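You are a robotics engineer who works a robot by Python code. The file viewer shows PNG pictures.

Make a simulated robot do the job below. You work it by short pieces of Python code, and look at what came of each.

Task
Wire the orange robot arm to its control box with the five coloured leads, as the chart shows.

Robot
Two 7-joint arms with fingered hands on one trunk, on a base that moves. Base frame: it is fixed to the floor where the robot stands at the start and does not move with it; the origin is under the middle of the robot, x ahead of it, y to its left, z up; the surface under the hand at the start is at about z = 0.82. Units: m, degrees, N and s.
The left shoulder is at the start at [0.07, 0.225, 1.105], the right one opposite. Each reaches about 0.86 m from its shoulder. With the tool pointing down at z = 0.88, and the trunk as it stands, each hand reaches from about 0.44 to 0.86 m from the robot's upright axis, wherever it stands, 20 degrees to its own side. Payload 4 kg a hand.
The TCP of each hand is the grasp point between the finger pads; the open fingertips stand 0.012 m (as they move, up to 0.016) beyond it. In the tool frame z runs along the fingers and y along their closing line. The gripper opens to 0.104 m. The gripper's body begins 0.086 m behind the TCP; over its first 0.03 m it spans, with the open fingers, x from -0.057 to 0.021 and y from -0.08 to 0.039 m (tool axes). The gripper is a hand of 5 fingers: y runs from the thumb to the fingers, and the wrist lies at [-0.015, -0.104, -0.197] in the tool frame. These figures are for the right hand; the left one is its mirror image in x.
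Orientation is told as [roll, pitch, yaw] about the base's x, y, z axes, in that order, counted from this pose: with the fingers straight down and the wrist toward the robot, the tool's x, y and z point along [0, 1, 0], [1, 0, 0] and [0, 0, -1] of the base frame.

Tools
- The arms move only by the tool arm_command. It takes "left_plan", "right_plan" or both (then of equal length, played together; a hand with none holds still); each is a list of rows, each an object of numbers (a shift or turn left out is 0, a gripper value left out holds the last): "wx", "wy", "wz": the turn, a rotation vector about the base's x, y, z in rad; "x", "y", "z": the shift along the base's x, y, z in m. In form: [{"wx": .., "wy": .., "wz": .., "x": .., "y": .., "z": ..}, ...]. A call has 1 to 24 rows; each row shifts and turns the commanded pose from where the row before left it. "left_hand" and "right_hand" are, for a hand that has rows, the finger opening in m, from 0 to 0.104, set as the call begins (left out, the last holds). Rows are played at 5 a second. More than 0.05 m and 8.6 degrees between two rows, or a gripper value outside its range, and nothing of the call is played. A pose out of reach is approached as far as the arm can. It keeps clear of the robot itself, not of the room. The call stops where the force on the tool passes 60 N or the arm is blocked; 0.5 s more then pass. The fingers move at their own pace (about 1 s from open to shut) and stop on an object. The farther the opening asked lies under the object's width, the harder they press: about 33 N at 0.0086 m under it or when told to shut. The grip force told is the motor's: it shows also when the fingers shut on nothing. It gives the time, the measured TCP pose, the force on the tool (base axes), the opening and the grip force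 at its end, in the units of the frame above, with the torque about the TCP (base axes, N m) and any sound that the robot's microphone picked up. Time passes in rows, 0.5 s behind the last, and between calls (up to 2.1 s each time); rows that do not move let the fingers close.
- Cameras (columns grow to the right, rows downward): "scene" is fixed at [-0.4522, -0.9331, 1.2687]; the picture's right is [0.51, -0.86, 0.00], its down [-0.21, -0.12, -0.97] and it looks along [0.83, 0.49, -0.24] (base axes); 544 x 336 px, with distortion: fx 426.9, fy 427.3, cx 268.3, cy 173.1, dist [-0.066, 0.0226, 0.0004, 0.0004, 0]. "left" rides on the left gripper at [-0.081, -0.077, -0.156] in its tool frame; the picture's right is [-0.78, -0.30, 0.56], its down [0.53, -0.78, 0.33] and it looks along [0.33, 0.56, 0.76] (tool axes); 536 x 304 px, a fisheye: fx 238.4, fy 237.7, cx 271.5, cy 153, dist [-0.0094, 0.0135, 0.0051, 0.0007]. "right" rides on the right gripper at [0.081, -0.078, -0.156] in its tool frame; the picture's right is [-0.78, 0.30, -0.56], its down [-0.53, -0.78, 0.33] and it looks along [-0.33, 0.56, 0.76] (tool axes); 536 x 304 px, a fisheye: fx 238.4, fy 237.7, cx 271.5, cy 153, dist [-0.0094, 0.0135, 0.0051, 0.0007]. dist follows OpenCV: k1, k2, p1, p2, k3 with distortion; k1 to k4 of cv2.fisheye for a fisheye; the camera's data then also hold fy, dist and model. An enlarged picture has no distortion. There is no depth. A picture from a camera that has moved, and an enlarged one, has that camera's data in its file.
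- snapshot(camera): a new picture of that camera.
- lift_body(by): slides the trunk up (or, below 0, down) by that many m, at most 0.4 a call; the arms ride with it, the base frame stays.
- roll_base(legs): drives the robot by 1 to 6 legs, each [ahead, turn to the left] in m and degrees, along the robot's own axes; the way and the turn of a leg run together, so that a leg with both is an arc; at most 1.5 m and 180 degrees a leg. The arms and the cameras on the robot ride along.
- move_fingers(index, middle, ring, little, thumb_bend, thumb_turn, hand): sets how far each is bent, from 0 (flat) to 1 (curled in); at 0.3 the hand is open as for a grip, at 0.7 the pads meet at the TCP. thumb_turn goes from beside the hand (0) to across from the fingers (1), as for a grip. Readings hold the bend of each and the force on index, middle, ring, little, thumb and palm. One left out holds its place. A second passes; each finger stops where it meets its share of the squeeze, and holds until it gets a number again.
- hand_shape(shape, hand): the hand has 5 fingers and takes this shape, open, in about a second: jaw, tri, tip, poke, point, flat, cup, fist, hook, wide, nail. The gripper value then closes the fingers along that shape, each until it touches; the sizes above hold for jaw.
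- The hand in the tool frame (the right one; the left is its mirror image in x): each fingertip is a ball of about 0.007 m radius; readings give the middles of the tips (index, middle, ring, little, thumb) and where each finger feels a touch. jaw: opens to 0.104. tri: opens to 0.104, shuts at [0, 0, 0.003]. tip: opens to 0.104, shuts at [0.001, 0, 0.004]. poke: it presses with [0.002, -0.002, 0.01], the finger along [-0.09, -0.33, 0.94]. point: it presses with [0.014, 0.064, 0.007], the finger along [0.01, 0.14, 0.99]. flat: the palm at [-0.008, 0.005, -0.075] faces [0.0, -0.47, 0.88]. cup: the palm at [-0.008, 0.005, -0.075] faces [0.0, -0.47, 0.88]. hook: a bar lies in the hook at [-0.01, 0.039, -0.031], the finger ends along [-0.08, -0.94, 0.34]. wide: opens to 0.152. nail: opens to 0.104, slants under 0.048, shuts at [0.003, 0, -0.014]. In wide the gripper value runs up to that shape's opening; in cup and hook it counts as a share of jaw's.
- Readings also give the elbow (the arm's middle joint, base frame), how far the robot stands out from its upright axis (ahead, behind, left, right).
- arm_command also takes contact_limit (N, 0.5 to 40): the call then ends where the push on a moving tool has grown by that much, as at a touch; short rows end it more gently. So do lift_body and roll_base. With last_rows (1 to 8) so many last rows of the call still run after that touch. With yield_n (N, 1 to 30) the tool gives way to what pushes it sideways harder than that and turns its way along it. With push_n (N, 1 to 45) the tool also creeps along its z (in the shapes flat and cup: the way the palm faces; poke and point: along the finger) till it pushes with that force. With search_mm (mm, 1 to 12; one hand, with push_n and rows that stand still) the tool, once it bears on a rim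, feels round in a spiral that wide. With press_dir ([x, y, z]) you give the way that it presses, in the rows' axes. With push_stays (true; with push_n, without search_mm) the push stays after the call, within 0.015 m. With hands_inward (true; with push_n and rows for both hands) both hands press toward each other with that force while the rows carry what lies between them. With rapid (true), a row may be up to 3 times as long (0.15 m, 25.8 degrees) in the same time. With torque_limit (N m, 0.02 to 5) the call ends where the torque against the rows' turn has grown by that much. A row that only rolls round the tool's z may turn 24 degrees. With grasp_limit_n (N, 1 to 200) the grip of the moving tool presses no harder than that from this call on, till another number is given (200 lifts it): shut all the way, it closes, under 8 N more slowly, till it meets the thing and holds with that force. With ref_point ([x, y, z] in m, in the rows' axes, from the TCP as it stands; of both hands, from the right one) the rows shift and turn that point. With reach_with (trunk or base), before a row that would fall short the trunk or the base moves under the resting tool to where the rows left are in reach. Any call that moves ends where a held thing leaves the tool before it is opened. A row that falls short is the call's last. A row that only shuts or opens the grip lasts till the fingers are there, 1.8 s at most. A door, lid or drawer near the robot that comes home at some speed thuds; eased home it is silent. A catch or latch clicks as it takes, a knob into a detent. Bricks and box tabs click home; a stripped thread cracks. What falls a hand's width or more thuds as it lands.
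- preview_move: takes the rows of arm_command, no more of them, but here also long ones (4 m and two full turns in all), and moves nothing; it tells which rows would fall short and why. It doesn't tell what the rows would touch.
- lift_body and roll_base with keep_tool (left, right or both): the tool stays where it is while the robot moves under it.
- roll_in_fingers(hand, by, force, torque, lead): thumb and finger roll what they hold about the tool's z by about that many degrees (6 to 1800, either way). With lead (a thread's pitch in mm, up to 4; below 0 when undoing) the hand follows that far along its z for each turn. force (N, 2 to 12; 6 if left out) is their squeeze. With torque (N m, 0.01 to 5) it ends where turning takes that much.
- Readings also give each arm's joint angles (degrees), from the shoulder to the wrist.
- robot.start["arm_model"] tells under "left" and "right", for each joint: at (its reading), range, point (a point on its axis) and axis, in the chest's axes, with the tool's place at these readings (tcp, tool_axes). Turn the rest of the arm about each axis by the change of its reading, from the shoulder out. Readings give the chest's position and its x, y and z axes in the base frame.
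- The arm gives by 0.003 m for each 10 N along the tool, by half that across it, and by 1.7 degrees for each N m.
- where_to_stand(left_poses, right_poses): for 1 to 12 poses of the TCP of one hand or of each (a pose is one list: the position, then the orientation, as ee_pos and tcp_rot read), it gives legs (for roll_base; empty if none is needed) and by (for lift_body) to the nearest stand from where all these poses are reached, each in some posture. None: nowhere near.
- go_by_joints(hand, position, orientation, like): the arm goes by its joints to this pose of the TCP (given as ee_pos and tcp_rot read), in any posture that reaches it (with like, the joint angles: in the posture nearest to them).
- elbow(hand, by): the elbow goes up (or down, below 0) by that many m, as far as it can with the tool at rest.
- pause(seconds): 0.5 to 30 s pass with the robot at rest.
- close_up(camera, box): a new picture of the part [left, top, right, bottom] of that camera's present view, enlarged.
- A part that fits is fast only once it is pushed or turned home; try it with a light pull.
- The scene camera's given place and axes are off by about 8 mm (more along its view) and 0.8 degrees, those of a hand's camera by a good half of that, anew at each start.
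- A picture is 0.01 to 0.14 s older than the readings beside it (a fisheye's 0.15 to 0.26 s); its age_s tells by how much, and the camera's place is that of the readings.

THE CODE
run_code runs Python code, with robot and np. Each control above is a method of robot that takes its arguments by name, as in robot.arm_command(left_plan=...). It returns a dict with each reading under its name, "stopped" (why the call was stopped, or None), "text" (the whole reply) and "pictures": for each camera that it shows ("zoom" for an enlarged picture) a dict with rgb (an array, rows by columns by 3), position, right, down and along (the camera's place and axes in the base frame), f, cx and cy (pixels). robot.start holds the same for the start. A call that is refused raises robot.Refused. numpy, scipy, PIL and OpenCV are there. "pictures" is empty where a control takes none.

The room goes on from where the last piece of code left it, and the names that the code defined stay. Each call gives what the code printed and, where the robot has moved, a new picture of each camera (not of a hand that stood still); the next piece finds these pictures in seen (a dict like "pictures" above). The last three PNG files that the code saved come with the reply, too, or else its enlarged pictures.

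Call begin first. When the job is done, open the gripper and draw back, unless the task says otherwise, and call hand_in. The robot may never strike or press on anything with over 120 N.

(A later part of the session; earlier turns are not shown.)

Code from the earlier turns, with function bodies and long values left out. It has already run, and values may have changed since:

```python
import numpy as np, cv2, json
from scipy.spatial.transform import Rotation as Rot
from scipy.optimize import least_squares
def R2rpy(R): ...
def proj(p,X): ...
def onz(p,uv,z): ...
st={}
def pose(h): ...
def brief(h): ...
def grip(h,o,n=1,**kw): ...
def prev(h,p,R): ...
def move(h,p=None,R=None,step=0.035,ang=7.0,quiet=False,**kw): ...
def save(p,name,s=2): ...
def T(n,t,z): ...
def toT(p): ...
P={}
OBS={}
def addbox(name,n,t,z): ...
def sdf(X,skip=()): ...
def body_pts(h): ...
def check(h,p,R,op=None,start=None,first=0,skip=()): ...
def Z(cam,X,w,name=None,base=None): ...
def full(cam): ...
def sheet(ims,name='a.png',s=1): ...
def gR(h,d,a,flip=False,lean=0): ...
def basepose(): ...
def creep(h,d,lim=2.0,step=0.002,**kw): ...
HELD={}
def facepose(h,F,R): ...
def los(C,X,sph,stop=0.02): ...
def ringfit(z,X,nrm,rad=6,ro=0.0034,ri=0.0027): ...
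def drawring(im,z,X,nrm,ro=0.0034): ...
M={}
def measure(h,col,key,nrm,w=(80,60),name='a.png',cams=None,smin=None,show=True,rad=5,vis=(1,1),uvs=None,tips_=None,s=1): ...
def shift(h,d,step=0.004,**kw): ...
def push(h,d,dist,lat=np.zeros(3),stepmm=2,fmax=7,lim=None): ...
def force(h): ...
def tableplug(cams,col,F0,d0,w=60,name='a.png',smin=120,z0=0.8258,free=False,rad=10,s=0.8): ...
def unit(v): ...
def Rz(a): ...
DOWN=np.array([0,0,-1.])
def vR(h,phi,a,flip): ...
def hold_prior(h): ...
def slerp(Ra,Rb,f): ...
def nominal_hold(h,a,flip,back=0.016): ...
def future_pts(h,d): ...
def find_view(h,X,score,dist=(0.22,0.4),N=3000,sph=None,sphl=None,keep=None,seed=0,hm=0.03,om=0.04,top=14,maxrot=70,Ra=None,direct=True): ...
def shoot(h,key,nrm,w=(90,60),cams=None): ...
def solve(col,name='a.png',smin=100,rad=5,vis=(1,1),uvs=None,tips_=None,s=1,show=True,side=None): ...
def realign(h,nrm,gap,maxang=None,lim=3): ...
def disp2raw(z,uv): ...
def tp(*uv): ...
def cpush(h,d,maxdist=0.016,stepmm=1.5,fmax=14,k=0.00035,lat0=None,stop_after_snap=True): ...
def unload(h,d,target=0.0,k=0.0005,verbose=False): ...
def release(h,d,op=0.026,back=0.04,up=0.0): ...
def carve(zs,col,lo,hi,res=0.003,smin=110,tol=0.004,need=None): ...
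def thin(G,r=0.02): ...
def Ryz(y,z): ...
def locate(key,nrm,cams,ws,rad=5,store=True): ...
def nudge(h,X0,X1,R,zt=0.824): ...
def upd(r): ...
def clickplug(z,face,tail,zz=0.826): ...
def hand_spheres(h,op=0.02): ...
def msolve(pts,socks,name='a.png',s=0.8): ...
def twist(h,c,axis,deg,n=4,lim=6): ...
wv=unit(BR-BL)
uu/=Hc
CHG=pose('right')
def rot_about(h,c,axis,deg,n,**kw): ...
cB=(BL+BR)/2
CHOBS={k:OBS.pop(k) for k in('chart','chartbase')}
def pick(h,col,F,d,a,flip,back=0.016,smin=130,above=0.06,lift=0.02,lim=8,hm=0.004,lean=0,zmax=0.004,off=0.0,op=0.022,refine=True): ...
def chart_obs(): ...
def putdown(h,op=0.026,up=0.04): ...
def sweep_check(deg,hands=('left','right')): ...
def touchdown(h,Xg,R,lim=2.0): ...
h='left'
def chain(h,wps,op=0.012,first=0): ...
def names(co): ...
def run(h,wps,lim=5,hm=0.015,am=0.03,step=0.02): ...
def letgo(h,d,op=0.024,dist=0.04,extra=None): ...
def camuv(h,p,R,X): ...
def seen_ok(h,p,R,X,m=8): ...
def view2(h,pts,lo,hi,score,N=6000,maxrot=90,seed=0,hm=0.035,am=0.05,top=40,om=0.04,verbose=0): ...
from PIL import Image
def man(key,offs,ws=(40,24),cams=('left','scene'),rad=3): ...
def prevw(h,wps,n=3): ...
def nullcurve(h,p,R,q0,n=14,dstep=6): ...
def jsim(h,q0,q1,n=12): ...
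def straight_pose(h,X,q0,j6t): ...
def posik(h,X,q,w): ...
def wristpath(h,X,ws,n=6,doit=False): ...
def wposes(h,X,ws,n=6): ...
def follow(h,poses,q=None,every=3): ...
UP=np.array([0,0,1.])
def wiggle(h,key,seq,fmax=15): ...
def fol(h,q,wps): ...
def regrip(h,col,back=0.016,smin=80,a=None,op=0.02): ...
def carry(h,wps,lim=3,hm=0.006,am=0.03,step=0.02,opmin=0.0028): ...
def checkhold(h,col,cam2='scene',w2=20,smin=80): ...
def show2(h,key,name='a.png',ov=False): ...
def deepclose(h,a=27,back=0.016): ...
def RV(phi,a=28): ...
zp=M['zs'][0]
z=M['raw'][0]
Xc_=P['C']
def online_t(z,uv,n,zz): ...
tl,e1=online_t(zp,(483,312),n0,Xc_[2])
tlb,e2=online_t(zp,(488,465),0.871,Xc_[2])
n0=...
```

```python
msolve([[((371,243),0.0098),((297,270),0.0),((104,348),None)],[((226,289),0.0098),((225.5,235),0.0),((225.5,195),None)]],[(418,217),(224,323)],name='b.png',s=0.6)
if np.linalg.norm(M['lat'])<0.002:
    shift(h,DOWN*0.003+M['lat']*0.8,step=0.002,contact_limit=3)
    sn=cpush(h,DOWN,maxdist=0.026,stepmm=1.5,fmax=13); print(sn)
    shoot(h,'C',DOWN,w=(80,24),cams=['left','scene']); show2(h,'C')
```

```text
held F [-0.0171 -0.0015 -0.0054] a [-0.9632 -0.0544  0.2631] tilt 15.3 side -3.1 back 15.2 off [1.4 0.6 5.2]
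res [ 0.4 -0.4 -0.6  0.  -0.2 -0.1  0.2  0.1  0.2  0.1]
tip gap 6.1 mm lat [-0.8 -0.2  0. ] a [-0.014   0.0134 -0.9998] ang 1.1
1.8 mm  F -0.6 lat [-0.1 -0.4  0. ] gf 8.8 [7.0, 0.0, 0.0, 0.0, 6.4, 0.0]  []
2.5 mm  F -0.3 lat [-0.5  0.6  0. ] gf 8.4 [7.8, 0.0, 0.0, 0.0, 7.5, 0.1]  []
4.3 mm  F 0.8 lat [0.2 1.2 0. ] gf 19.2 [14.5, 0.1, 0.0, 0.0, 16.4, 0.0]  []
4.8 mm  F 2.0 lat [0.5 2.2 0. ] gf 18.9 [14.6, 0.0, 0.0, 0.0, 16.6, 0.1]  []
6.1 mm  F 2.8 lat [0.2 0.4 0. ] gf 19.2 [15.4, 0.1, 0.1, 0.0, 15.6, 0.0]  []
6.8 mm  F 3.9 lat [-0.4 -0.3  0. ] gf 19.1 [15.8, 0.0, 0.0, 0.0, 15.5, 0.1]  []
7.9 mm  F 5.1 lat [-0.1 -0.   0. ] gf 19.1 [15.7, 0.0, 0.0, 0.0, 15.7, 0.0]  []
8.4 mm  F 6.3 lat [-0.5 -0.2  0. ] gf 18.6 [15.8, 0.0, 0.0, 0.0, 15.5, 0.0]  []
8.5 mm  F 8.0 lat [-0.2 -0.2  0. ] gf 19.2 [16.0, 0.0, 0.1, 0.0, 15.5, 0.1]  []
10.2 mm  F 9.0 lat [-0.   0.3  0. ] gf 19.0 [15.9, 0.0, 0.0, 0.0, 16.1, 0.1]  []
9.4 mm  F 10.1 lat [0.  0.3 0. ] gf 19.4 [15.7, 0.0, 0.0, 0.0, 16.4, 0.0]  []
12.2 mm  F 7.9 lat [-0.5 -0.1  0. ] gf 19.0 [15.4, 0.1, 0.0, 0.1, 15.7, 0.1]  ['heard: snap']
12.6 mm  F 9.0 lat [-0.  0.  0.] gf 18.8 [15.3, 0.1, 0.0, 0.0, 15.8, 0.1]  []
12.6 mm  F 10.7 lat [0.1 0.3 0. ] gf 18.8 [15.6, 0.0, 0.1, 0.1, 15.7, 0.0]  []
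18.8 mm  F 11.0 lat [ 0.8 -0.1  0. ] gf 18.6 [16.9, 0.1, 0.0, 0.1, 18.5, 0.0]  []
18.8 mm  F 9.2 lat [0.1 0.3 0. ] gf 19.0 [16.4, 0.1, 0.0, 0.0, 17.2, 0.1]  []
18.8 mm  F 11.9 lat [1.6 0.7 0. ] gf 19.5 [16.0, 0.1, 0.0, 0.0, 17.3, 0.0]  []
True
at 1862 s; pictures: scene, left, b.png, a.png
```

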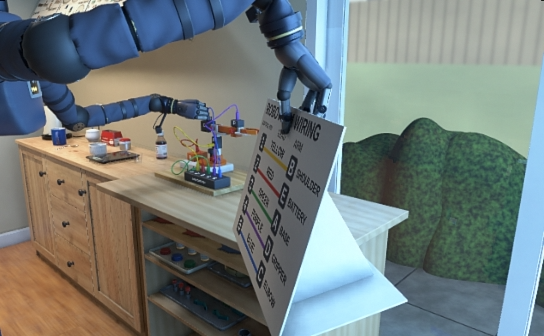

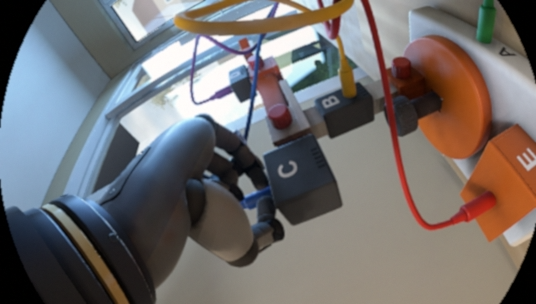

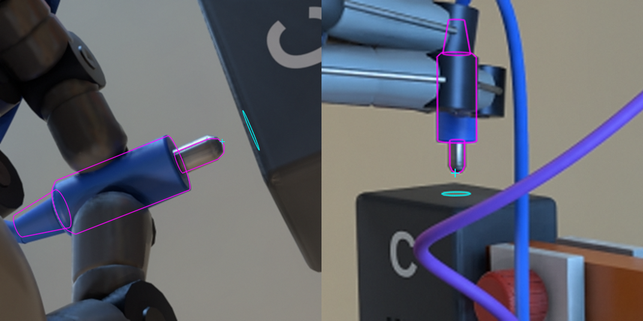

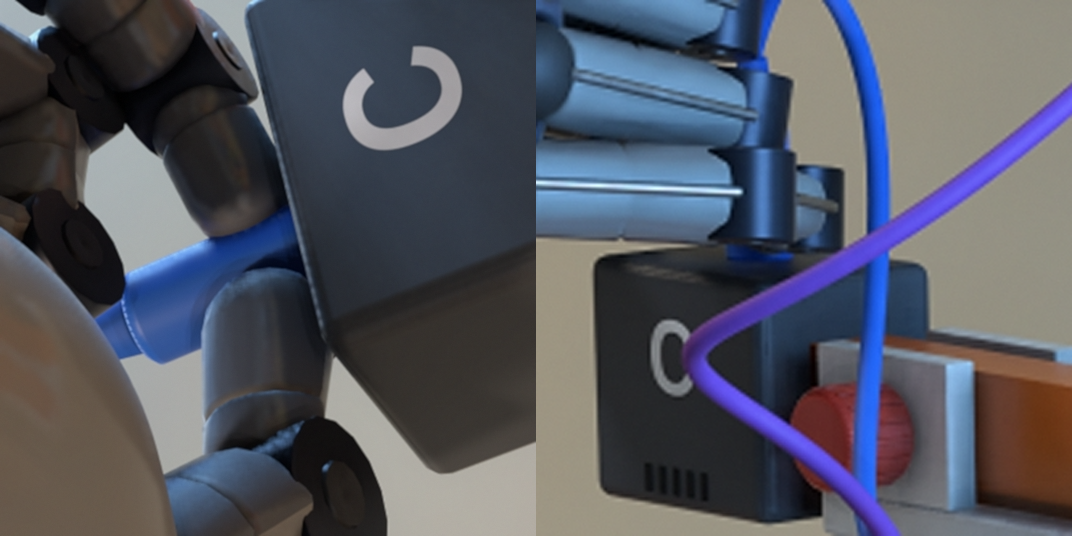

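```python
letgo(h,DOWN,op=0.026,dist=0.06,extra=np.array([0,0,0.012]))
upd(robot.pause(seconds=0.8))
save(Z('scene',T(0.76,0.2,1.0),90),'a.png',2)
```

```text
F [ 1.4 -0.1  1.6] p [0.8592 0.3239 1.054 ]
open F [-0.   0.4  0.2] [0.1, 0.0, 0.0, 0.0, 0.0, 0.0]
back None [0.7878 0.3363 1.0829] [0.6, -0.4, -0.4]
at 1873 s; pictures: scene, left, a.png
```

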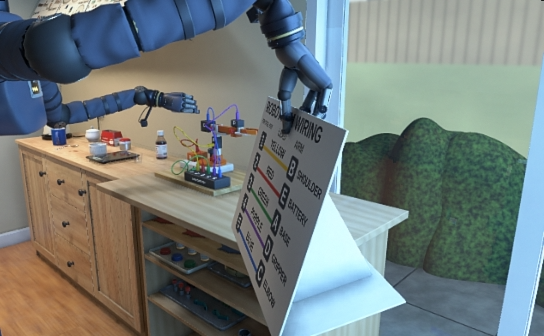

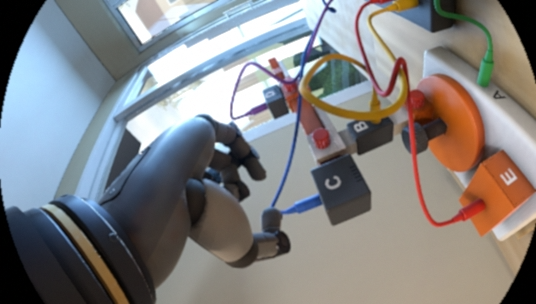

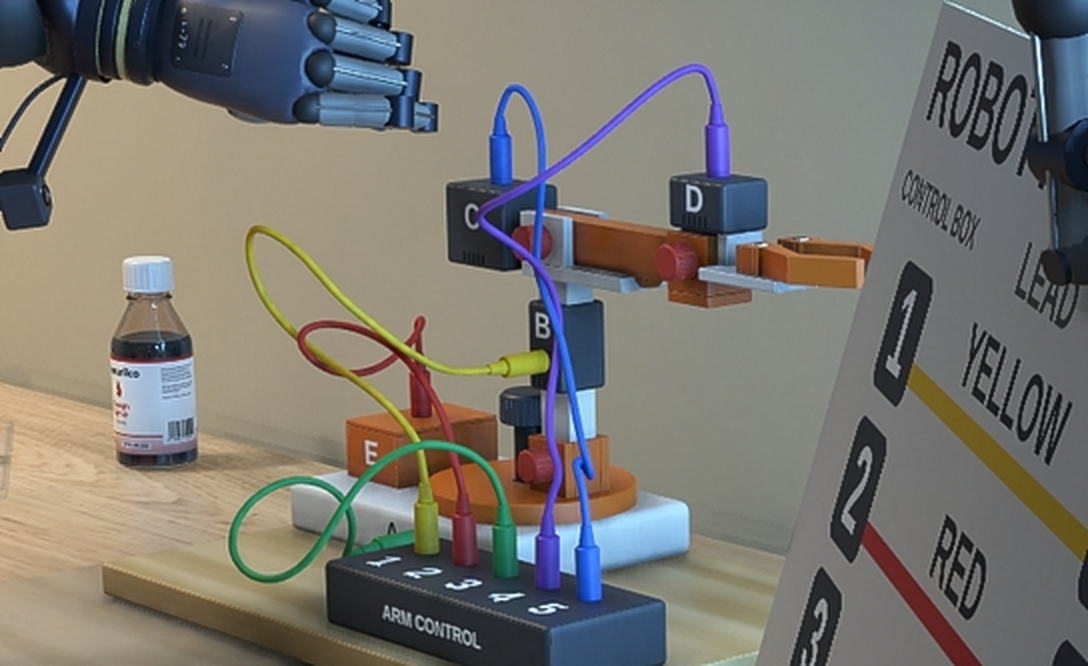

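```python
addbox('pC',(0.79,0.856),(0.25,0.334),(1.04,1.115))
pA,RA=pose(h); Rpark=gR(h,T(0,-1,0),10,True,10)
wps=[(T(0.72,0.36,1.12),RA),(T(0.60,0.42,1.10),slerp(RA,Rpark,0.6)),(T(0.52,0.46,1.03),Rpark)]
chain(h,wps,op=0.026)
for nm in ['CHH','CHG']:
    v=globals()[nm]; print(nm,toT(v[0]),np.round(R2rpy(v[1]),1))
print(toT(cB),toT(wv),toT(uu)); print({k:(toT(v[0]),v[2]) for k,v in CHOBS.items()})
brief('right'); print(st['right_joint angles'])
```

```text
[0.72 0.36 1.12] {'hand': (0.0113, 'pC', 0), 'arm': (0.1456, 'yl1', 16), 'oth': 0.33, 'ik': 0.0, 'q': array([ -21.,   51.,   36.,  107.,  101.,  -39., -120.])}
[0.6  0.42 1.1 ] {'hand': (0.0747, 'pC', 0), 'arm': (0.2117, 'yl1', 16), 'oth': 0.33, 'ik': 0.0, 'q': array([-32.,  31.,  55., 135.,  54., -56., -23.])}
[0.52 0.46 1.03] {'hand': (0.1179, 'yl1', 2), 'arm': (0.295, 'table', 10), 'oth': 0.33, 'ik': 0.0, 'q': array([-33.,  17.,  62., 137.,  51., -76.,   8.])}
CHH [ 0.6878 -0.226   1.1541] [  0.1  15.8 -10.8]
CHG [ 0.7468 -0.2248  1.052 ] [  0.4  29.7 -10.2]
[ 0.6148 -0.2271  0.821 ] [ 0.0277 -0.9996  0.    ] [0.493  0.0137 0.8699]
{'chart': (array([ 0.6885, -0.221 ,  0.956 ]), array([0.009 , 0.209 , 0.1546])), 'chartbase': (array([ 0.7175, -0.2165,  0.8225]), array([0.0975, 0.2085, 0.0025]))}
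right p [0.1816, -0.6048, 1.1624] r [0.5, 16.0, -40.7] F [0.7, -0.9, -2.0] op 0.0001 gf 24.8 ff [16.5, 2.6, 3.6, 0.0, 21.9, 0.0] stop None
[86.6, 57.3, -64.5, 60.0, 77.4, -87.5, -1.1]
at 1873 s; pictures: none, as the robot has not moved
```

```python
print(run(h,wps,lim=3,hm=0.005,step=0.03))
pR,RR=pose('right')
move('right',pR+T(0.0,0.07,0.0),RR,step=0.012,contact_limit=5); chart_obs(); brief('right')
b,hd=basepose(); tgt=np.array([0.135,0.144]); print(b,hd,st['stands out'])
# simulate the drive for both hands and the chart's box corners
c0,Rc0,hs=OBS['heldchart']; corners=np.array([c0+Rc0@(hs*np.array([i,j,k])) for i in(-1,0,1) for j in(-1,1) for k in(-1,1)])
def simdrive(X,r):
    best=(9,); B0=T(b[0],b[1],0); a1=np.degrees(np.arctan2(*(tgt-b)[::-1]))
    seq=[(b,hd+(a1-hd)*f) for f in np.linspace(0,1,5)]+[(b+(tgt-b)*f,a1) for f in np.linspace(0,1,5)]+[(tgt,a1*(1-f)) for f in np.linspace(0,1,7)]
    for bb,hh in seq:
        Y=(X-B0)@Rz(hh-hd).T+T(bb[0],bb[1],0); d,w=sdf(Y,('heldchart',)); d=d-r; i=d.argmin(); best=min(best,(round(float(d[i]),3),w[i],int(i),round(hh)))
    return best,toT(Y.mean(0))
print('left',simdrive(*body_pts('left'))); print('right',simdrive(*body_pts('right'))); print('chart',simdrive(corners,np.zeros(len(corners))))
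```

```text
[0.7188 0.3598 1.1202] [ 0.7 -0.7  0.1] 0.0246 0.1 [-20.2, 50.7, 36.2, 107.1, 99.9, -39.8, -119.8]
[0.6011 0.4191 1.0991] [-0.2 -0.1  0.2] 0.0246 0.0 [-30.9, 30.6, 54.6, 134.6, 54.1, -57.1, -23.4]
[0.5214 0.4592 1.0303] [-0.2 -0.1  0.4] 0.0246 0.0 [-32.7, 17.2, 61.7, 137.4, 50.6, -76.8, 8.2]
True
right at [ 0.1971 -0.5369  1.1614] [  0.5  15.9 -40.7] err 0.0013 0.1 F [-0.7, 0.1, -2.5] q [83.0, 62.9, -63.1, 80.5, 78.4, -89.2, 13.5]
right p [0.1971, -0.5369, 1.1614] r [0.5, 15.9, -40.7] F [-0.7, 0.1, -2.5] op 0.0001 gf 24.6 ff [15.9, 2.9, 2.8, 0.1, 20.9, 0.0] stop None
[0.0288 0.1818] -30.099999999999998 [0.634, 0.27, 0.561, 0.58]
left ((0.162, 'grn', 2, -30), array([0.2929, 0.5762, 1.0997]))
right ((0.255, 'wall', 4, 0), array([ 0.5938, -0.2953,  1.2628]))
chart ((0.014, 'table', 7, -22), array([ 0.7462, -0.2901,  1.0206]))
at 1891 s; pictures: scene, right, left
```

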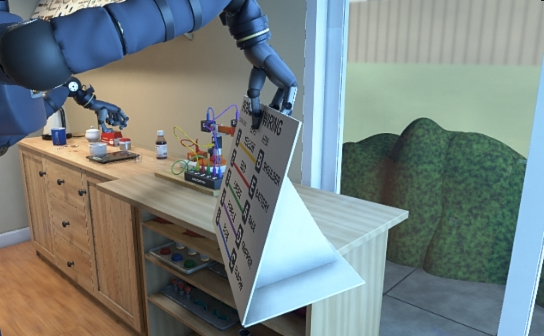

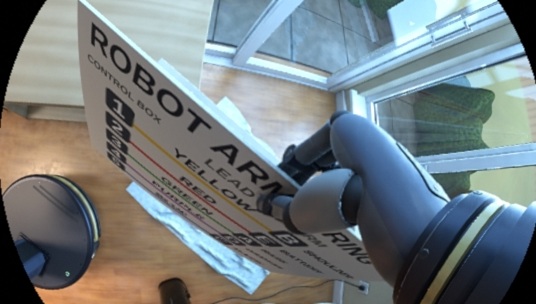

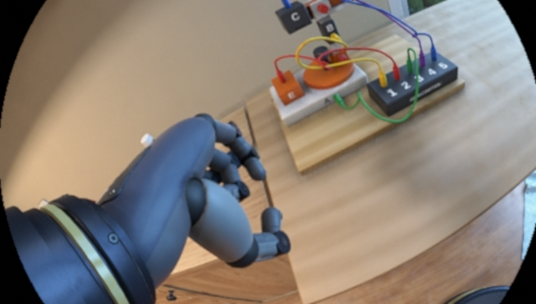

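```python
upd(robot.pause(seconds=0.5)); ps=full('scene'); pr=full('right')
Image.fromarray(ps['rgb'][80:336,190:390]).resize((800,1024),Image.BICUBIC).save('a.png'); save(pr,'right.png',2)
pR,RR=pose('right'); pG,RG=CHG
# corners as they were at the grasp, carried along with the hand
nB=unit(np.cross(UP,wv)); nB=nB if toT(nB)[0]>0 else -nB
COR={'BL':cB-wv*0.209,'BR':cB+wv*0.209,'TL':cB-wv*0.209+uu*0.309,'TR':cB+wv*0.209+uu*0.309,'RL':cB-wv*0.209+nB*0.2,'RR':cB+wv*0.209+nB*0.2}
CT={k:RG.T@(v-pG) for k,v in COR.items()}
for k,v in CT.items():
    X=pR+RR@v; print(k,toT(X),np.round((proj(ps,X)-[190,80])*4),np.round(proj(pr,X)*2))
```

```text
BL [ 0.3438 -0.263   0.9062] [ 50. 568.] [178. 315.]
BR [ 0.1416 -0.6288  0.9048] [248. 969.] [555. 529.]
TL [ 0.4172 -0.3047  1.2035] [186.  52.] [107.   9.]
TR [ 0.215  -0.6705  1.2021] [493. 142.] [850. 525.]
RL [ 0.5138 -0.3571  0.9536] [363. 463.] [303. 117.]
RR [ 0.3116 -0.7229  0.9522] [726. 775.] [659. 370.]
at 1892 s; pictures: scene, a.png, right.png
```

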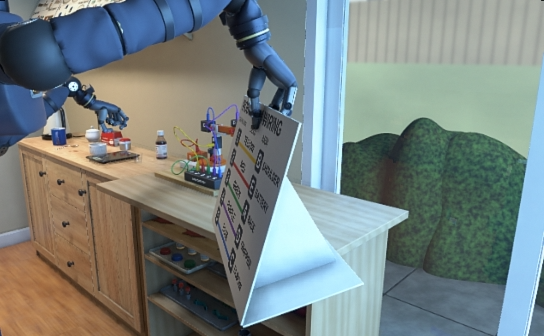

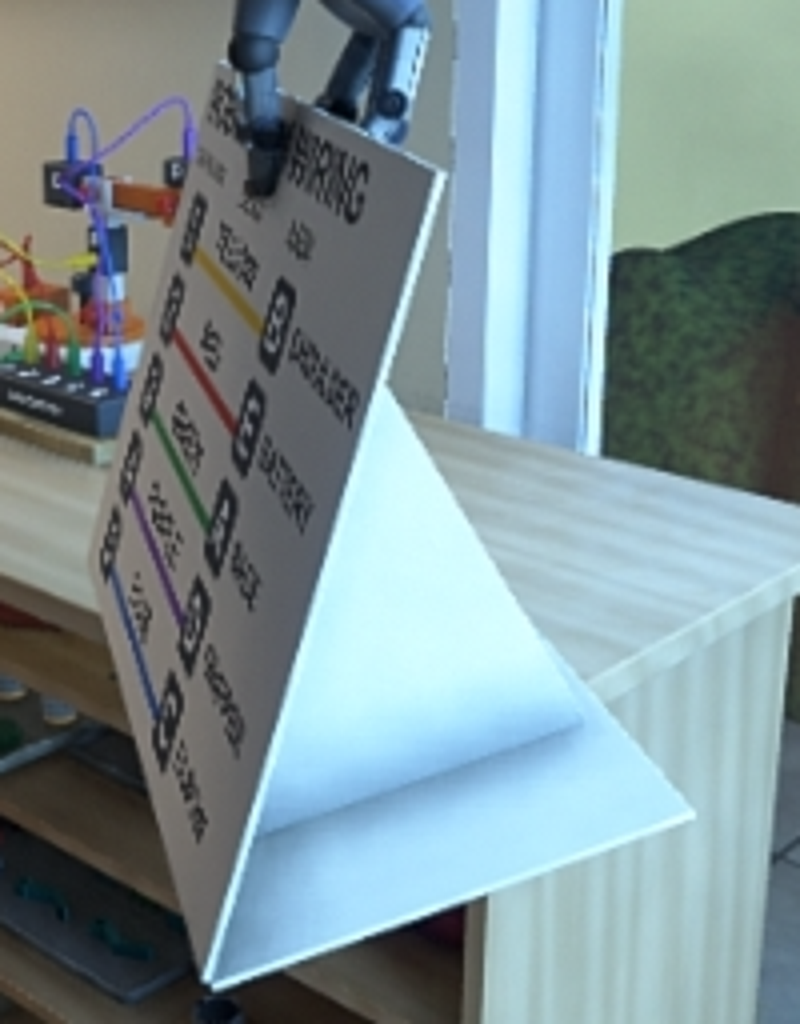

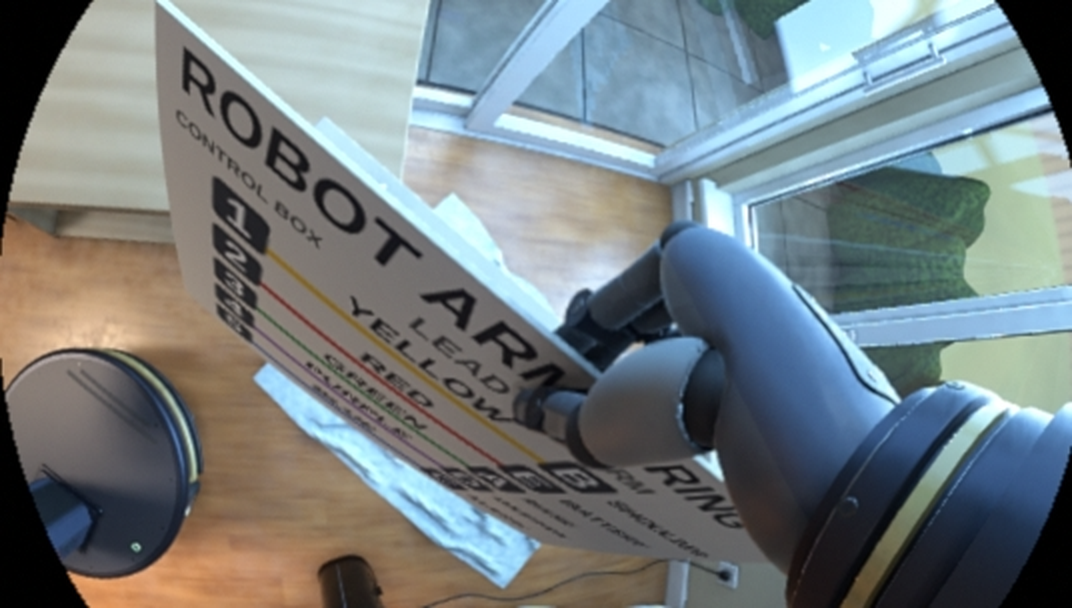

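```python
obsS={'BL':(88,565),'BR':(208,988),'TL':(218,62),'TR':(440,172),'RR':(694,817)}; obsR={'BL':(186,290),'RL':(324,118)}
def cfit(ps,pr,obsS,obsR,CT):
    pR,RR=pose('right')
    def W(x,k):
        v=CT[k]; return pR+RR@(Rot.from_rotvec(x[:3]).apply(v)+x[3:6])
    def f(x):
        o=[proj(ps,W(x,k))-(np.array(u)+0.5)/4+0.5-[190,80] for k,u in obsS.items()]+[proj(pr,W(x,k))-(np.array(u)+0.5)/2+0.5 for k,u in obsR.items()]
        return np.concatenate(o+[x[3:6]/0.01])
    r=least_squares(f,np.zeros(6)); print(np.round(np.degrees(r.x[:3]),1),np.round(r.x[3:]*1000,1),np.round(r.fun,1))
    return {k:Rot.from_rotvec(r.x[:3]).apply(v)+r.x[3:6] for k,v in CT.items()}
CT2=cfit(ps,pr,obsS,obsR,CT)
for k,v in CT2.items(): print(k,toT(pR+RR@v))
```

```text
[-0.5  1.9  4.6] [-0.9  1.1  7.4] [-1.4  1.7 -1.9  0.1  0.   0.4  0.6  0.5  0.9 -0.8  0.1  1.4  0.9 -3.3 -0.1  0.1  0.7]
BL [ 0.3643 -0.2663  0.9003]
BR [ 0.1314 -0.6134  0.8948]
TL [ 0.4304 -0.3153  1.1981]
TR [ 0.1976 -0.6624  1.1927]
RL [ 0.525  -0.3749  0.9491]
RR [ 0.2921 -0.7219  0.9436]
at 1892 s; pictures: none, as the robot has not moved
```

```python
a1=float(np.degrees(np.arctan2(*(tgt-b)[::-1]))); L=float(np.linalg.norm(tgt-b))
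r=upd(robot.roll_base(legs=[[0,a1-hd],[L,0],[0,-a1]],contact_limit=8)); print(r['stopped'],basepose()); chart_obs(); brief('right'); brief('left')
pR,RR=pose('right')
for k,v in CT2.items(): print(k,toT(pR+RR@v))
```

```text
None (array([0.1329, 0.1408]), np.float64(-0.20000000000000107))
right p [0.6278, -0.4354, 1.1624] r [0.5, 16.0, -10.9] F [0.4, 0.1, -3.2] op 0.0001 gf 24.7 ff [15.8, 3.0, 2.7, 0.0, 20.8, 0.1] stop None
left p [0.5448, 0.5273, 1.0167] r [-9.9, -10.1, 17.7] F [0.2, -0.6, -0.6] op 0.0246 gf 0.1 ff [0.0, 0.0, 0.0, 0.0, 0.0, 0.0] stop None
BL [ 0.6483 -0.0756  0.9015]
BR [ 0.6187 -0.4925  0.896 ]
TL [ 0.7301 -0.0853  1.1993]
TR [ 0.7005 -0.5022  1.1939]
RL [ 0.8417 -0.0899  0.9503]
RR [ 0.8121 -0.5069  0.9448]
at 1899 s; pictures: scene, right, left
```

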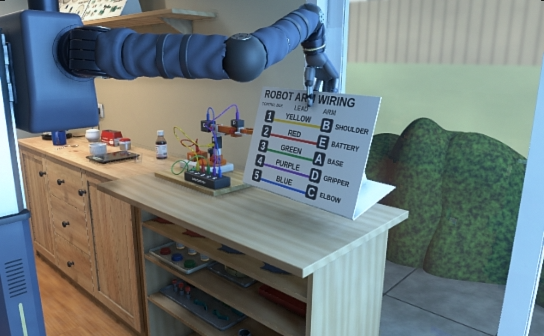

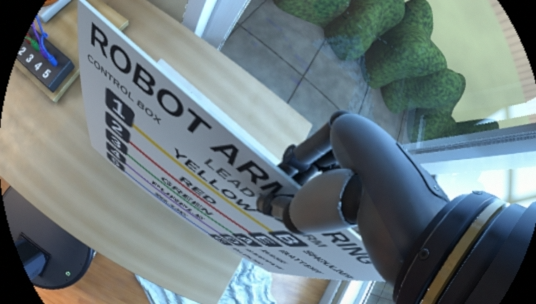

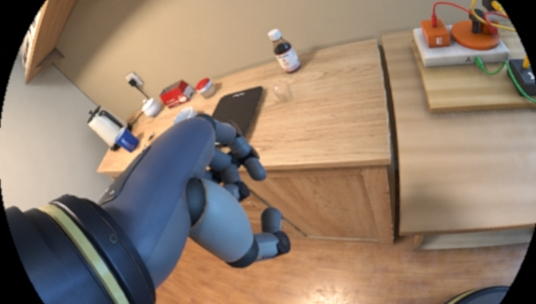

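```python
cH=T(0.6203,-0.225,0.8212); wH=unit(T(0.001,-1,0)); nH=unit(np.cross(UP,wH)); nH=nH if toT(nH)[0]>0 else -nH
HOME={'BL':cH-wH*0.209,'BR':cH+wH*0.209,'RL':cH-wH*0.209+nH*0.2,'RR':cH+wH*0.209+nH*0.2,'TL':cH-wH*0.209+(nH*0.493+UP*0.87)*0.309,'TR':cH+wH*0.209+(nH*0.493+UP*0.87)*0.309}
def flatpose(CT2):
    A=np.array([CT2[k] for k in HOME]); B=np.array([HOME[k] for k in HOME]); R=Rot.align_vectors(B-B.mean(0),A-A.mean(0))[0].as_matrix(); return B.mean(0)-R@A.mean(0),R
pF,RF=flatpose(CT2); print(toT(pF),np.round(R2rpy(RF),1))
def tipped(deg,dz):
    Q=Rot.from_rotvec(wH*np.radians(deg)).as_matrix(); return cH+Q@(pF-cH)+[0,0,dz],Q@RF
for dg in (14,-14):
    p_,R_=tipped(dg,0.02); print(dg,toT(p_),np.round(R2rpy(R_),1),toT(p_+R_@CT2['RR']))
p_,R_=tipped(14,0.025)
print(prev('right',p_,R_)[:60],prev('right',pF,RF)[:60],check('right',pF,RF,skip=('heldchart',)))
s0=robot.start['pictures']['scene']; im=cv2.resize(s0['rgb'][80:280,200:440],None,fx=4,fy=4,interpolation=cv2.INTER_CUBIC).copy(); ps=full('scene')
for k,v in HOME.items(): cv2.drawMarker(im,tuple(int(u) for u in np.round((proj(ps,v)-[200,80]+0.5)*4-0.5)),(255,0,0),cv2.MARKER_CROSS,12,1)
Image.fromarray(im).save('a.png')
```

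```text
[ 0.7549 -0.2251  1.0592] [ 1.2 30.1 -6.4]
14 [ 0.6933 -0.2252  1.1047] [-0.3 16.2 -7. ] [ 0.8146 -0.4338  0.8896]
-14 [ 0.8085 -0.2251  1.0396] [ 3.1 44.  -5.3] [ 0.8146 -0.4338  0.7928]
every row is in reach
right fingertips at the last pose, as  every row is in reach
right fingertips at the last pose, as  {'hand': (0.1881, 'wall', 17), 'arm': (0.2376, 'wall', 16), 'oth': 0.33, 'ik': 0.0, 'q': array([ 80.,  42., -70.,  57.,  76., -90.,   8.])}
at 1899 s; pictures: scene, a.png
```

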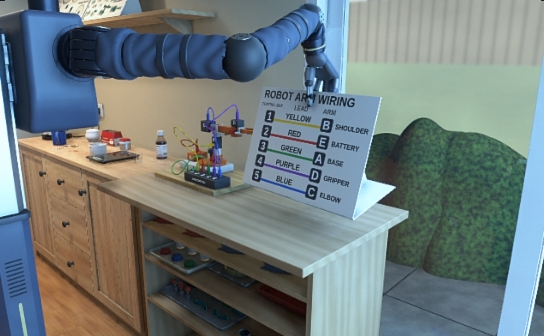

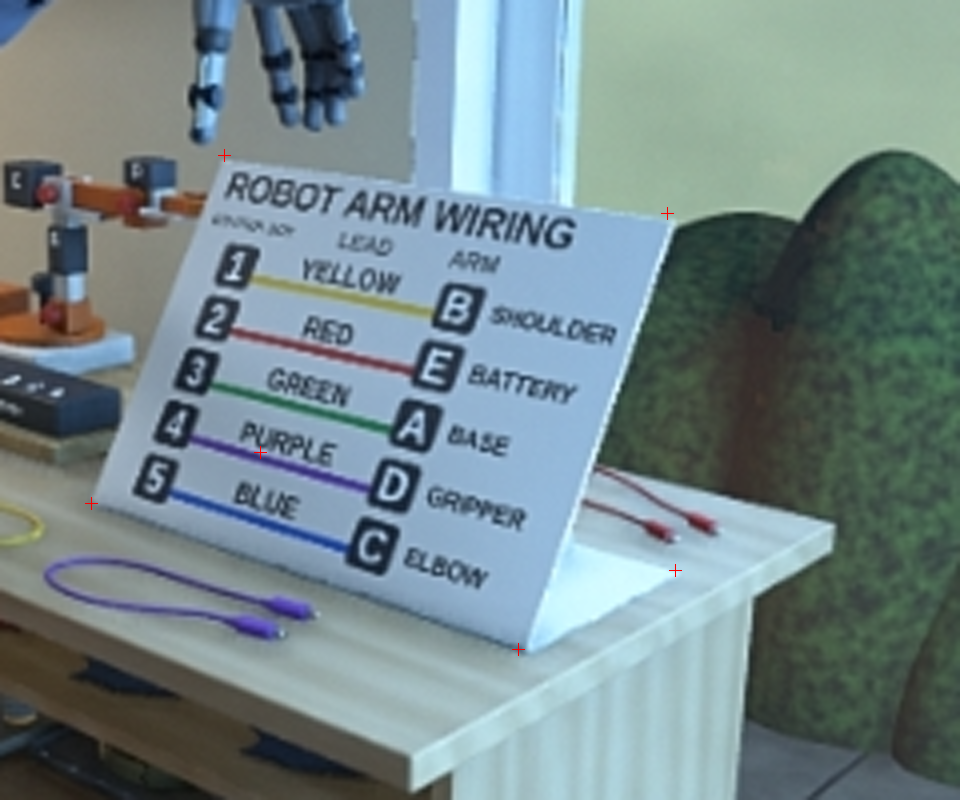

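```python
import inspect
print(brief('right'))
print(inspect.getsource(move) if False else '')
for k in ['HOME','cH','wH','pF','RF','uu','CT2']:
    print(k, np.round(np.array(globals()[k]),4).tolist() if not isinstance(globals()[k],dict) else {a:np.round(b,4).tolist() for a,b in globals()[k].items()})
for d in (14,7,0):
    p,R=tipped(d,0.003); print(d,np.round(toT(p),4))
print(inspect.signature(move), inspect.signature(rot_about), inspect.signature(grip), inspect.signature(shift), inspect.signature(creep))
r=robot.snapshot(camera='scene')
save(r['pictures']['scene'],'now.png',2)
save(robot.start['pictures']['scene'],'start.png',2)
```

```text
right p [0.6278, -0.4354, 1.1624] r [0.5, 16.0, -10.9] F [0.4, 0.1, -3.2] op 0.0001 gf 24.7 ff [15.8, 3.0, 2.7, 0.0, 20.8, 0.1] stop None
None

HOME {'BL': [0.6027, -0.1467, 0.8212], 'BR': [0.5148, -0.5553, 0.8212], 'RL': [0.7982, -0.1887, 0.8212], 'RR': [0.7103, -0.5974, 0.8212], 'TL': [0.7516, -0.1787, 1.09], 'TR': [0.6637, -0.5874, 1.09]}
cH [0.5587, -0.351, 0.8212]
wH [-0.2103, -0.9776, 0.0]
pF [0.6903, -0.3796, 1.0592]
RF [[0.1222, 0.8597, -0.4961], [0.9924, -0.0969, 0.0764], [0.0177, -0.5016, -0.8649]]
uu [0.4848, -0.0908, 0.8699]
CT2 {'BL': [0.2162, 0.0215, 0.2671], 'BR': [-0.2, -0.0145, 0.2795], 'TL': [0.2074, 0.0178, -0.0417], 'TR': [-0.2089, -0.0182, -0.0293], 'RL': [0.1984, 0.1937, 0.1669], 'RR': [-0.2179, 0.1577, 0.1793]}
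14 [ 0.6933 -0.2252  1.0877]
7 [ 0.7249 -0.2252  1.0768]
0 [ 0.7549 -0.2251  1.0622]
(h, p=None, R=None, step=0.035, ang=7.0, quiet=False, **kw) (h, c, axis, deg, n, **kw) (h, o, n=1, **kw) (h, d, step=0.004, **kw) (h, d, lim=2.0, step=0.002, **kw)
at 1899 s; pictures: now.png, start.png
```

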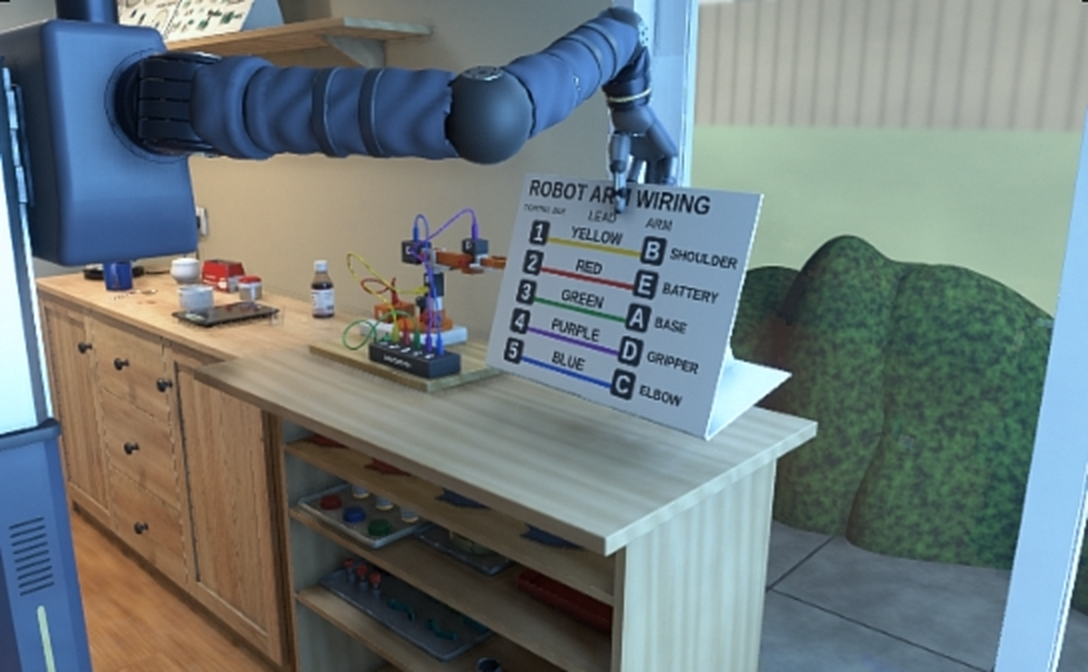

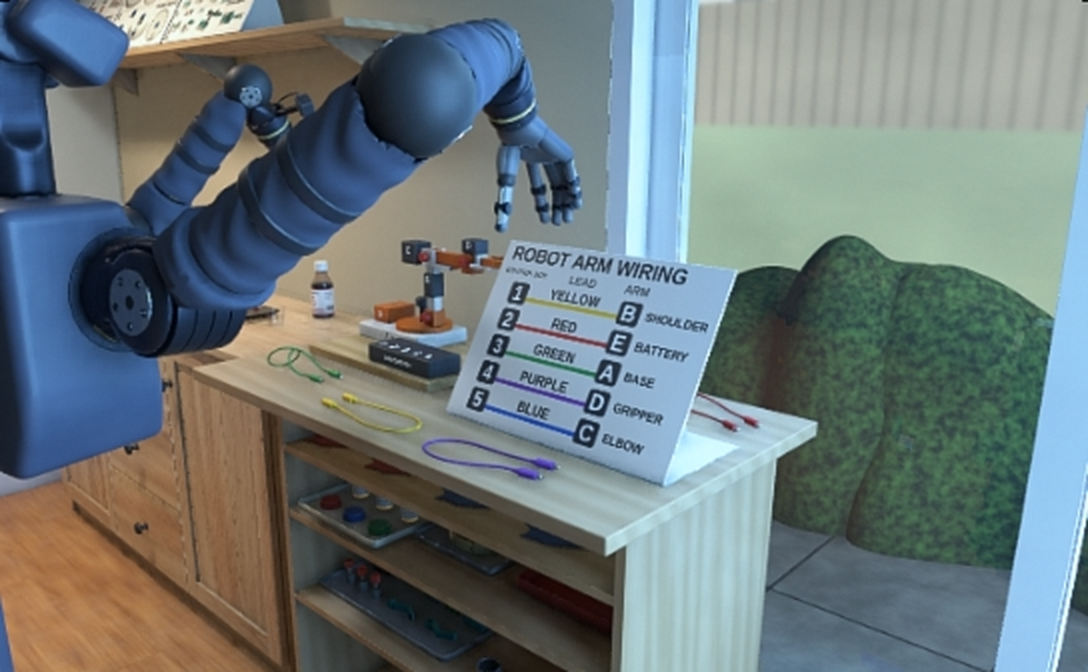

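```python
p0,R0_=pose('right')
p1,R1_=tipped(14,0.025)
def corners(p,R): return {k:np.round(toT(p+R@v),3).tolist() for k,v in CT2.items()}
print(corners(p0,R0_)); print(corners(p1,R1_))
print({k:np.round(toT(v),3).tolist() for k,v in HOME.items()})
r=move('right',p1,R1_,step=0.012,contact_limit=5)
print(corners(*pose('right')))
```

```text
{'BL': [0.648, -0.076, 0.902], 'BR': [0.619, -0.493, 0.896], 'TL': [0.73, -0.085, 1.199], 'TR': [0.701, -0.502, 1.194], 'RL': [0.842, -0.09, 0.95], 'RR': [0.812, -0.507, 0.945]}
{'BL': [0.62, -0.016, 0.846], 'BR': [0.621, -0.434, 0.846], 'TL': [0.703, -0.016, 1.144], 'TR': [0.703, -0.434, 1.144], 'RL': [0.814, -0.016, 0.895], 'RR': [0.815, -0.434, 0.895]}
{'BL': [0.62, -0.016, 0.821], 'BR': [0.621, -0.434, 0.821], 'RL': [0.82, -0.016, 0.821], 'RR': [0.821, -0.434, 0.821], 'TL': [0.772, -0.016, 1.09], 'TR': [0.773, -0.434, 1.09]}
right at [ 0.6287 -0.3667  1.109 ] [-0.3 15.9 -6.8] err 0.0016 0.3 F [-0.2, 0.5, -3.1] q [76.3, 62.2, -64.4, 92.6, 75.8, -84.3, 22.1]
{'BL': [0.619, -0.017, 0.845], 'BR': [0.621, -0.435, 0.845], 'TL': [0.701, -0.016, 1.143], 'TR': [0.703, -0.434, 1.143], 'RL': [0.813, -0.016, 0.894], 'RR': [0.815, -0.434, 0.894]}
at 1903 s; pictures: scene, right
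```

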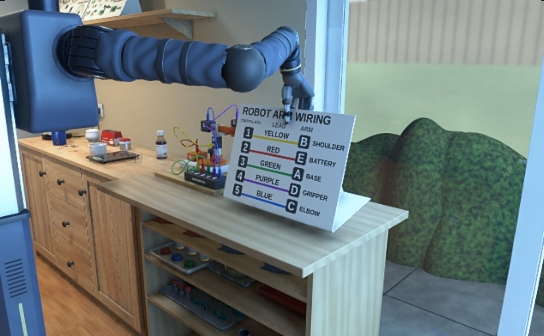

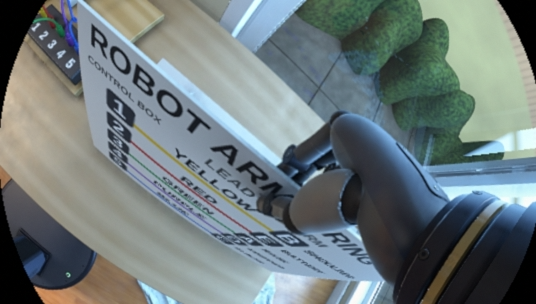

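```python
r=move('right',*tipped(14,0.007),step=0.004,contact_limit=2)
r=robot.pause(seconds=0.6); upd(r); print(brief('right'))
r=move('right',*tipped(14,-0.001),step=0.001,contact_limit=1.2)
r=robot.pause(seconds=0.6); upd(r); print(brief('right'))
print(corners(*pose('right')))
```

```text
right at [ 0.6296 -0.3671  1.0915] [-0.5 16.4 -7.3] err 0.0007 0.4 F [-0.5, -0.3, -2.9] q [74.6, 61.8, -65.0, 92.1, 74.6, -82.7, 22.5]
right p [0.6309, -0.3669, 1.0909] r [-0.5, 16.3, -7.2] F [0.3, -0.4, -2.9] op 0.0001 gf 24.9 ff [16.2, 3.0, 3.0, 0.0, 21.3, 0.0] stop None
None
right at [ 0.6301 -0.3667  1.0832] [-0.5 16.3 -7.2] err 0.0005 0.3 F [-0.2, 0.5, -3.3] q [73.6, 62.0, -65.1, 92.5, 74.3, -81.6, 22.6]
right p [0.6302, -0.3665, 1.0833] r [-0.5, 16.3, -7.2] F [0.5, 0.5, -2.7] op 0.0001 gf 24.6 ff [16.0, 3.0, 3.0, 0.1, 21.4, 0.0] stop None
None
{'BL': [0.62, -0.017, 0.819], 'BR': [0.62, -0.435, 0.821], 'TL': [0.704, -0.016, 1.117], 'TR': [0.703, -0.434, 1.118], 'RL': [0.814, -0.017, 0.867], 'RR': [0.814, -0.435, 0.869]}
at 1908 s; pictures: scene, right
```

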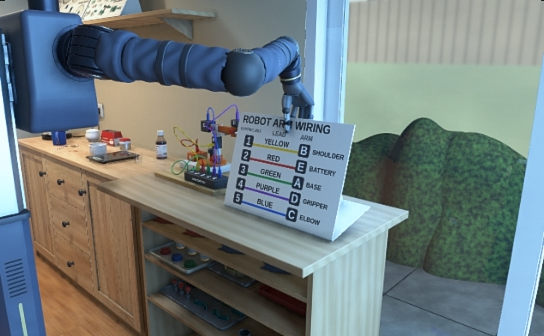

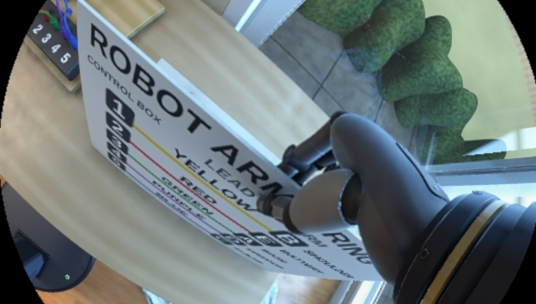

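```python
r=move('right',*tipped(14,-0.005),step=0.001,contact_limit=1.2)
r=robot.pause(seconds=0.6); upd(r); print(brief('right'))
print(corners(*pose('right')))
ims=[Z('scene',HOME['BL'],40),Z('scene',HOME['BR'],40)]
sheet(ims,'c.png',1)
```

```text
right at [ 0.6287 -0.3675  1.0807] [ 0.1 16.2 -6.7] err 0.0019 0.4 F [0.5, 1.5, -2.7] q [73.1, 62.2, -65.0, 92.2, 74.8, -80.8, 21.9]
right p [0.6285, -0.3677, 1.0807] r [0.1, 16.2, -6.7] F [-0.3, -0.1, -2.8] op 0.0001 gf 25.3 ff [16.2, 2.8, 3.3, 0.0, 21.4, 0.0] stop None
None
{'BL': [0.618, -0.016, 0.819], 'BR': [0.62, -0.434, 0.816], 'TL': [0.701, -0.017, 1.116], 'TR': [0.703, -0.435, 1.114], 'RL': [0.812, -0.015, 0.867], 'RR': [0.814, -0.433, 0.864]}
Traceback (most recent call last):
  File "code293", line 5, in <module>
    sheet(ims,'c.png',1)
    ~~~~~^^^^^^^^^^^^^^^
  File "code21", line 74, in sheet
    H=max(i.shape[0] for i in ims); save(np.hstack([np.pad(i,((0,H-i.shape[0]),(0,0),(0,0))) for i in ims]),name,s)
  File "code21", line 74, in <genexpr>
    H=max(i.shape[0] for i in ims); save(np.hstack([np.pad(i,((0,H-i.shape[0]),(0,0),(0,0))) for i in ims]),name,s)
          ^^^^^^^
AttributeError: 'dict' object has no attribute 'shape'
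at 1910 s; pictures: scene, 2494_zoom.png, 2496_zoom.png
```

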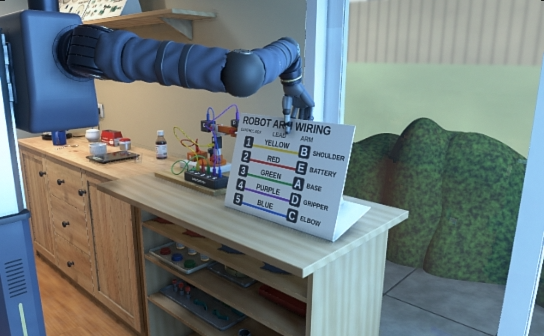

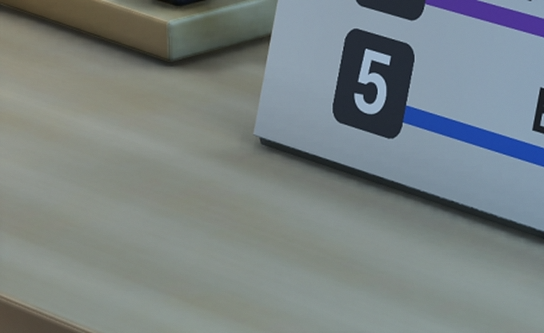

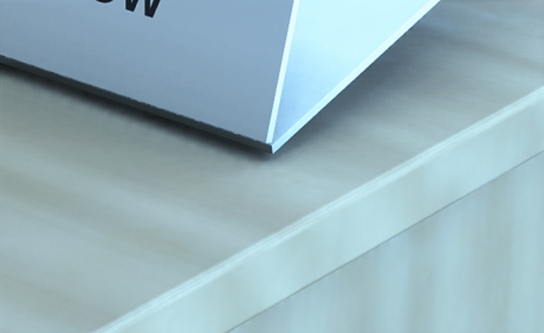

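```python
for dz in (-0.008,-0.011,-0.014):
    r=move('right',*tipped(14,dz),step=0.001,contact_limit=1.5)
    stp=r.get('stopped')
    r=robot.pause(seconds=0.8); upd(r); brief('right')
    F=force('right'); print(dz,stp,np.round(F,2))
    if F[2]>-2.0 or stp: break
ims=[Z('scene',HOME['BL'],40)['rgb'],Z('scene',HOME['BR'],40)['rgb']]
sheet(ims,'c.png',1)
```

```text
STOPPED stopped in row 5 (right hand): the force on the tool changed by as much as was asked; the commanded pose now lies on the row's line, as far along as the tool got
right at [ 0.6322 -0.3671  1.0787] [ 0.1 16.2 -6.7] err 0.0029 0.4 F [-0.7, 0.4, -2.5] q [73.0, 61.9, -65.0, 91.6, 74.7, -80.6, 21.7]
right p [0.6321, -0.3672, 1.0787] r [0.1, 16.2, -6.7] F [0.2, 0.3, -1.4] op 0.0001 gf 25.3 ff [16.0, 2.9, 3.2, 0.0, 21.6, 0.1] stop None
-0.008 stopped in row 5 (right hand): the force on the tool changed by as much as was asked; the commanded pose now lies on the row's line, as far along as the tool got [ 0.35  0.18 -2.32]
at 1912 s; pictures: scene, c.png
```

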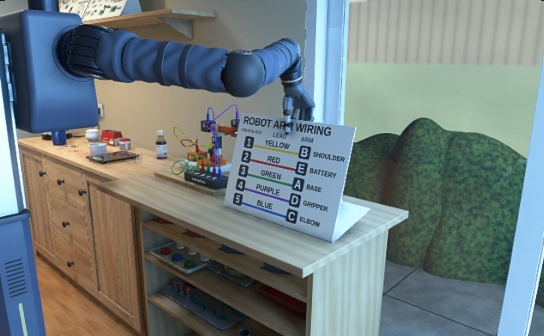

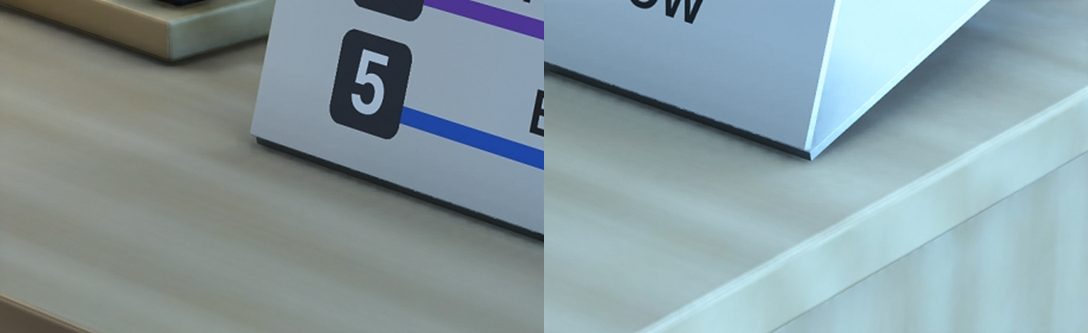

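```python
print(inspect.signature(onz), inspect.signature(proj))
a=Z('scene',HOME['BL'],40); b=Z('scene',HOME['BR'],40)
print(a['f'],a['cx'],a['cy'],proj(a,HOME['BL']),proj(b,HOME['BR']))
print(np.round(toT(onz(a,(258,143),0.8205)),4), np.round(toT(onz(b,(267,160),0.8205)),4))
p,R=pose('right'); print(np.round(toT(p),4), corners(p,R))
for k in ('TL','TR'):
    z=Z('scene',p+R@CT2[k],40); print(k,proj(z,p+R@CT2[k])); save(z,k+'.png',1)
```

```text
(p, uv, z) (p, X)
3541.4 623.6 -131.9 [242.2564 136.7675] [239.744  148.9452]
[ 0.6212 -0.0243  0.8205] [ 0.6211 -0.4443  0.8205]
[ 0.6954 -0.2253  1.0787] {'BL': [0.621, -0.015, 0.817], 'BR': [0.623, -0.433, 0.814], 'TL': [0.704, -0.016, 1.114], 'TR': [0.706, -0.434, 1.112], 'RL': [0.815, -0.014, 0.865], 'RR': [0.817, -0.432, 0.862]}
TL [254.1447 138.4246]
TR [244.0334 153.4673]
at 1912 s; pictures: TL.png, TR.png
```

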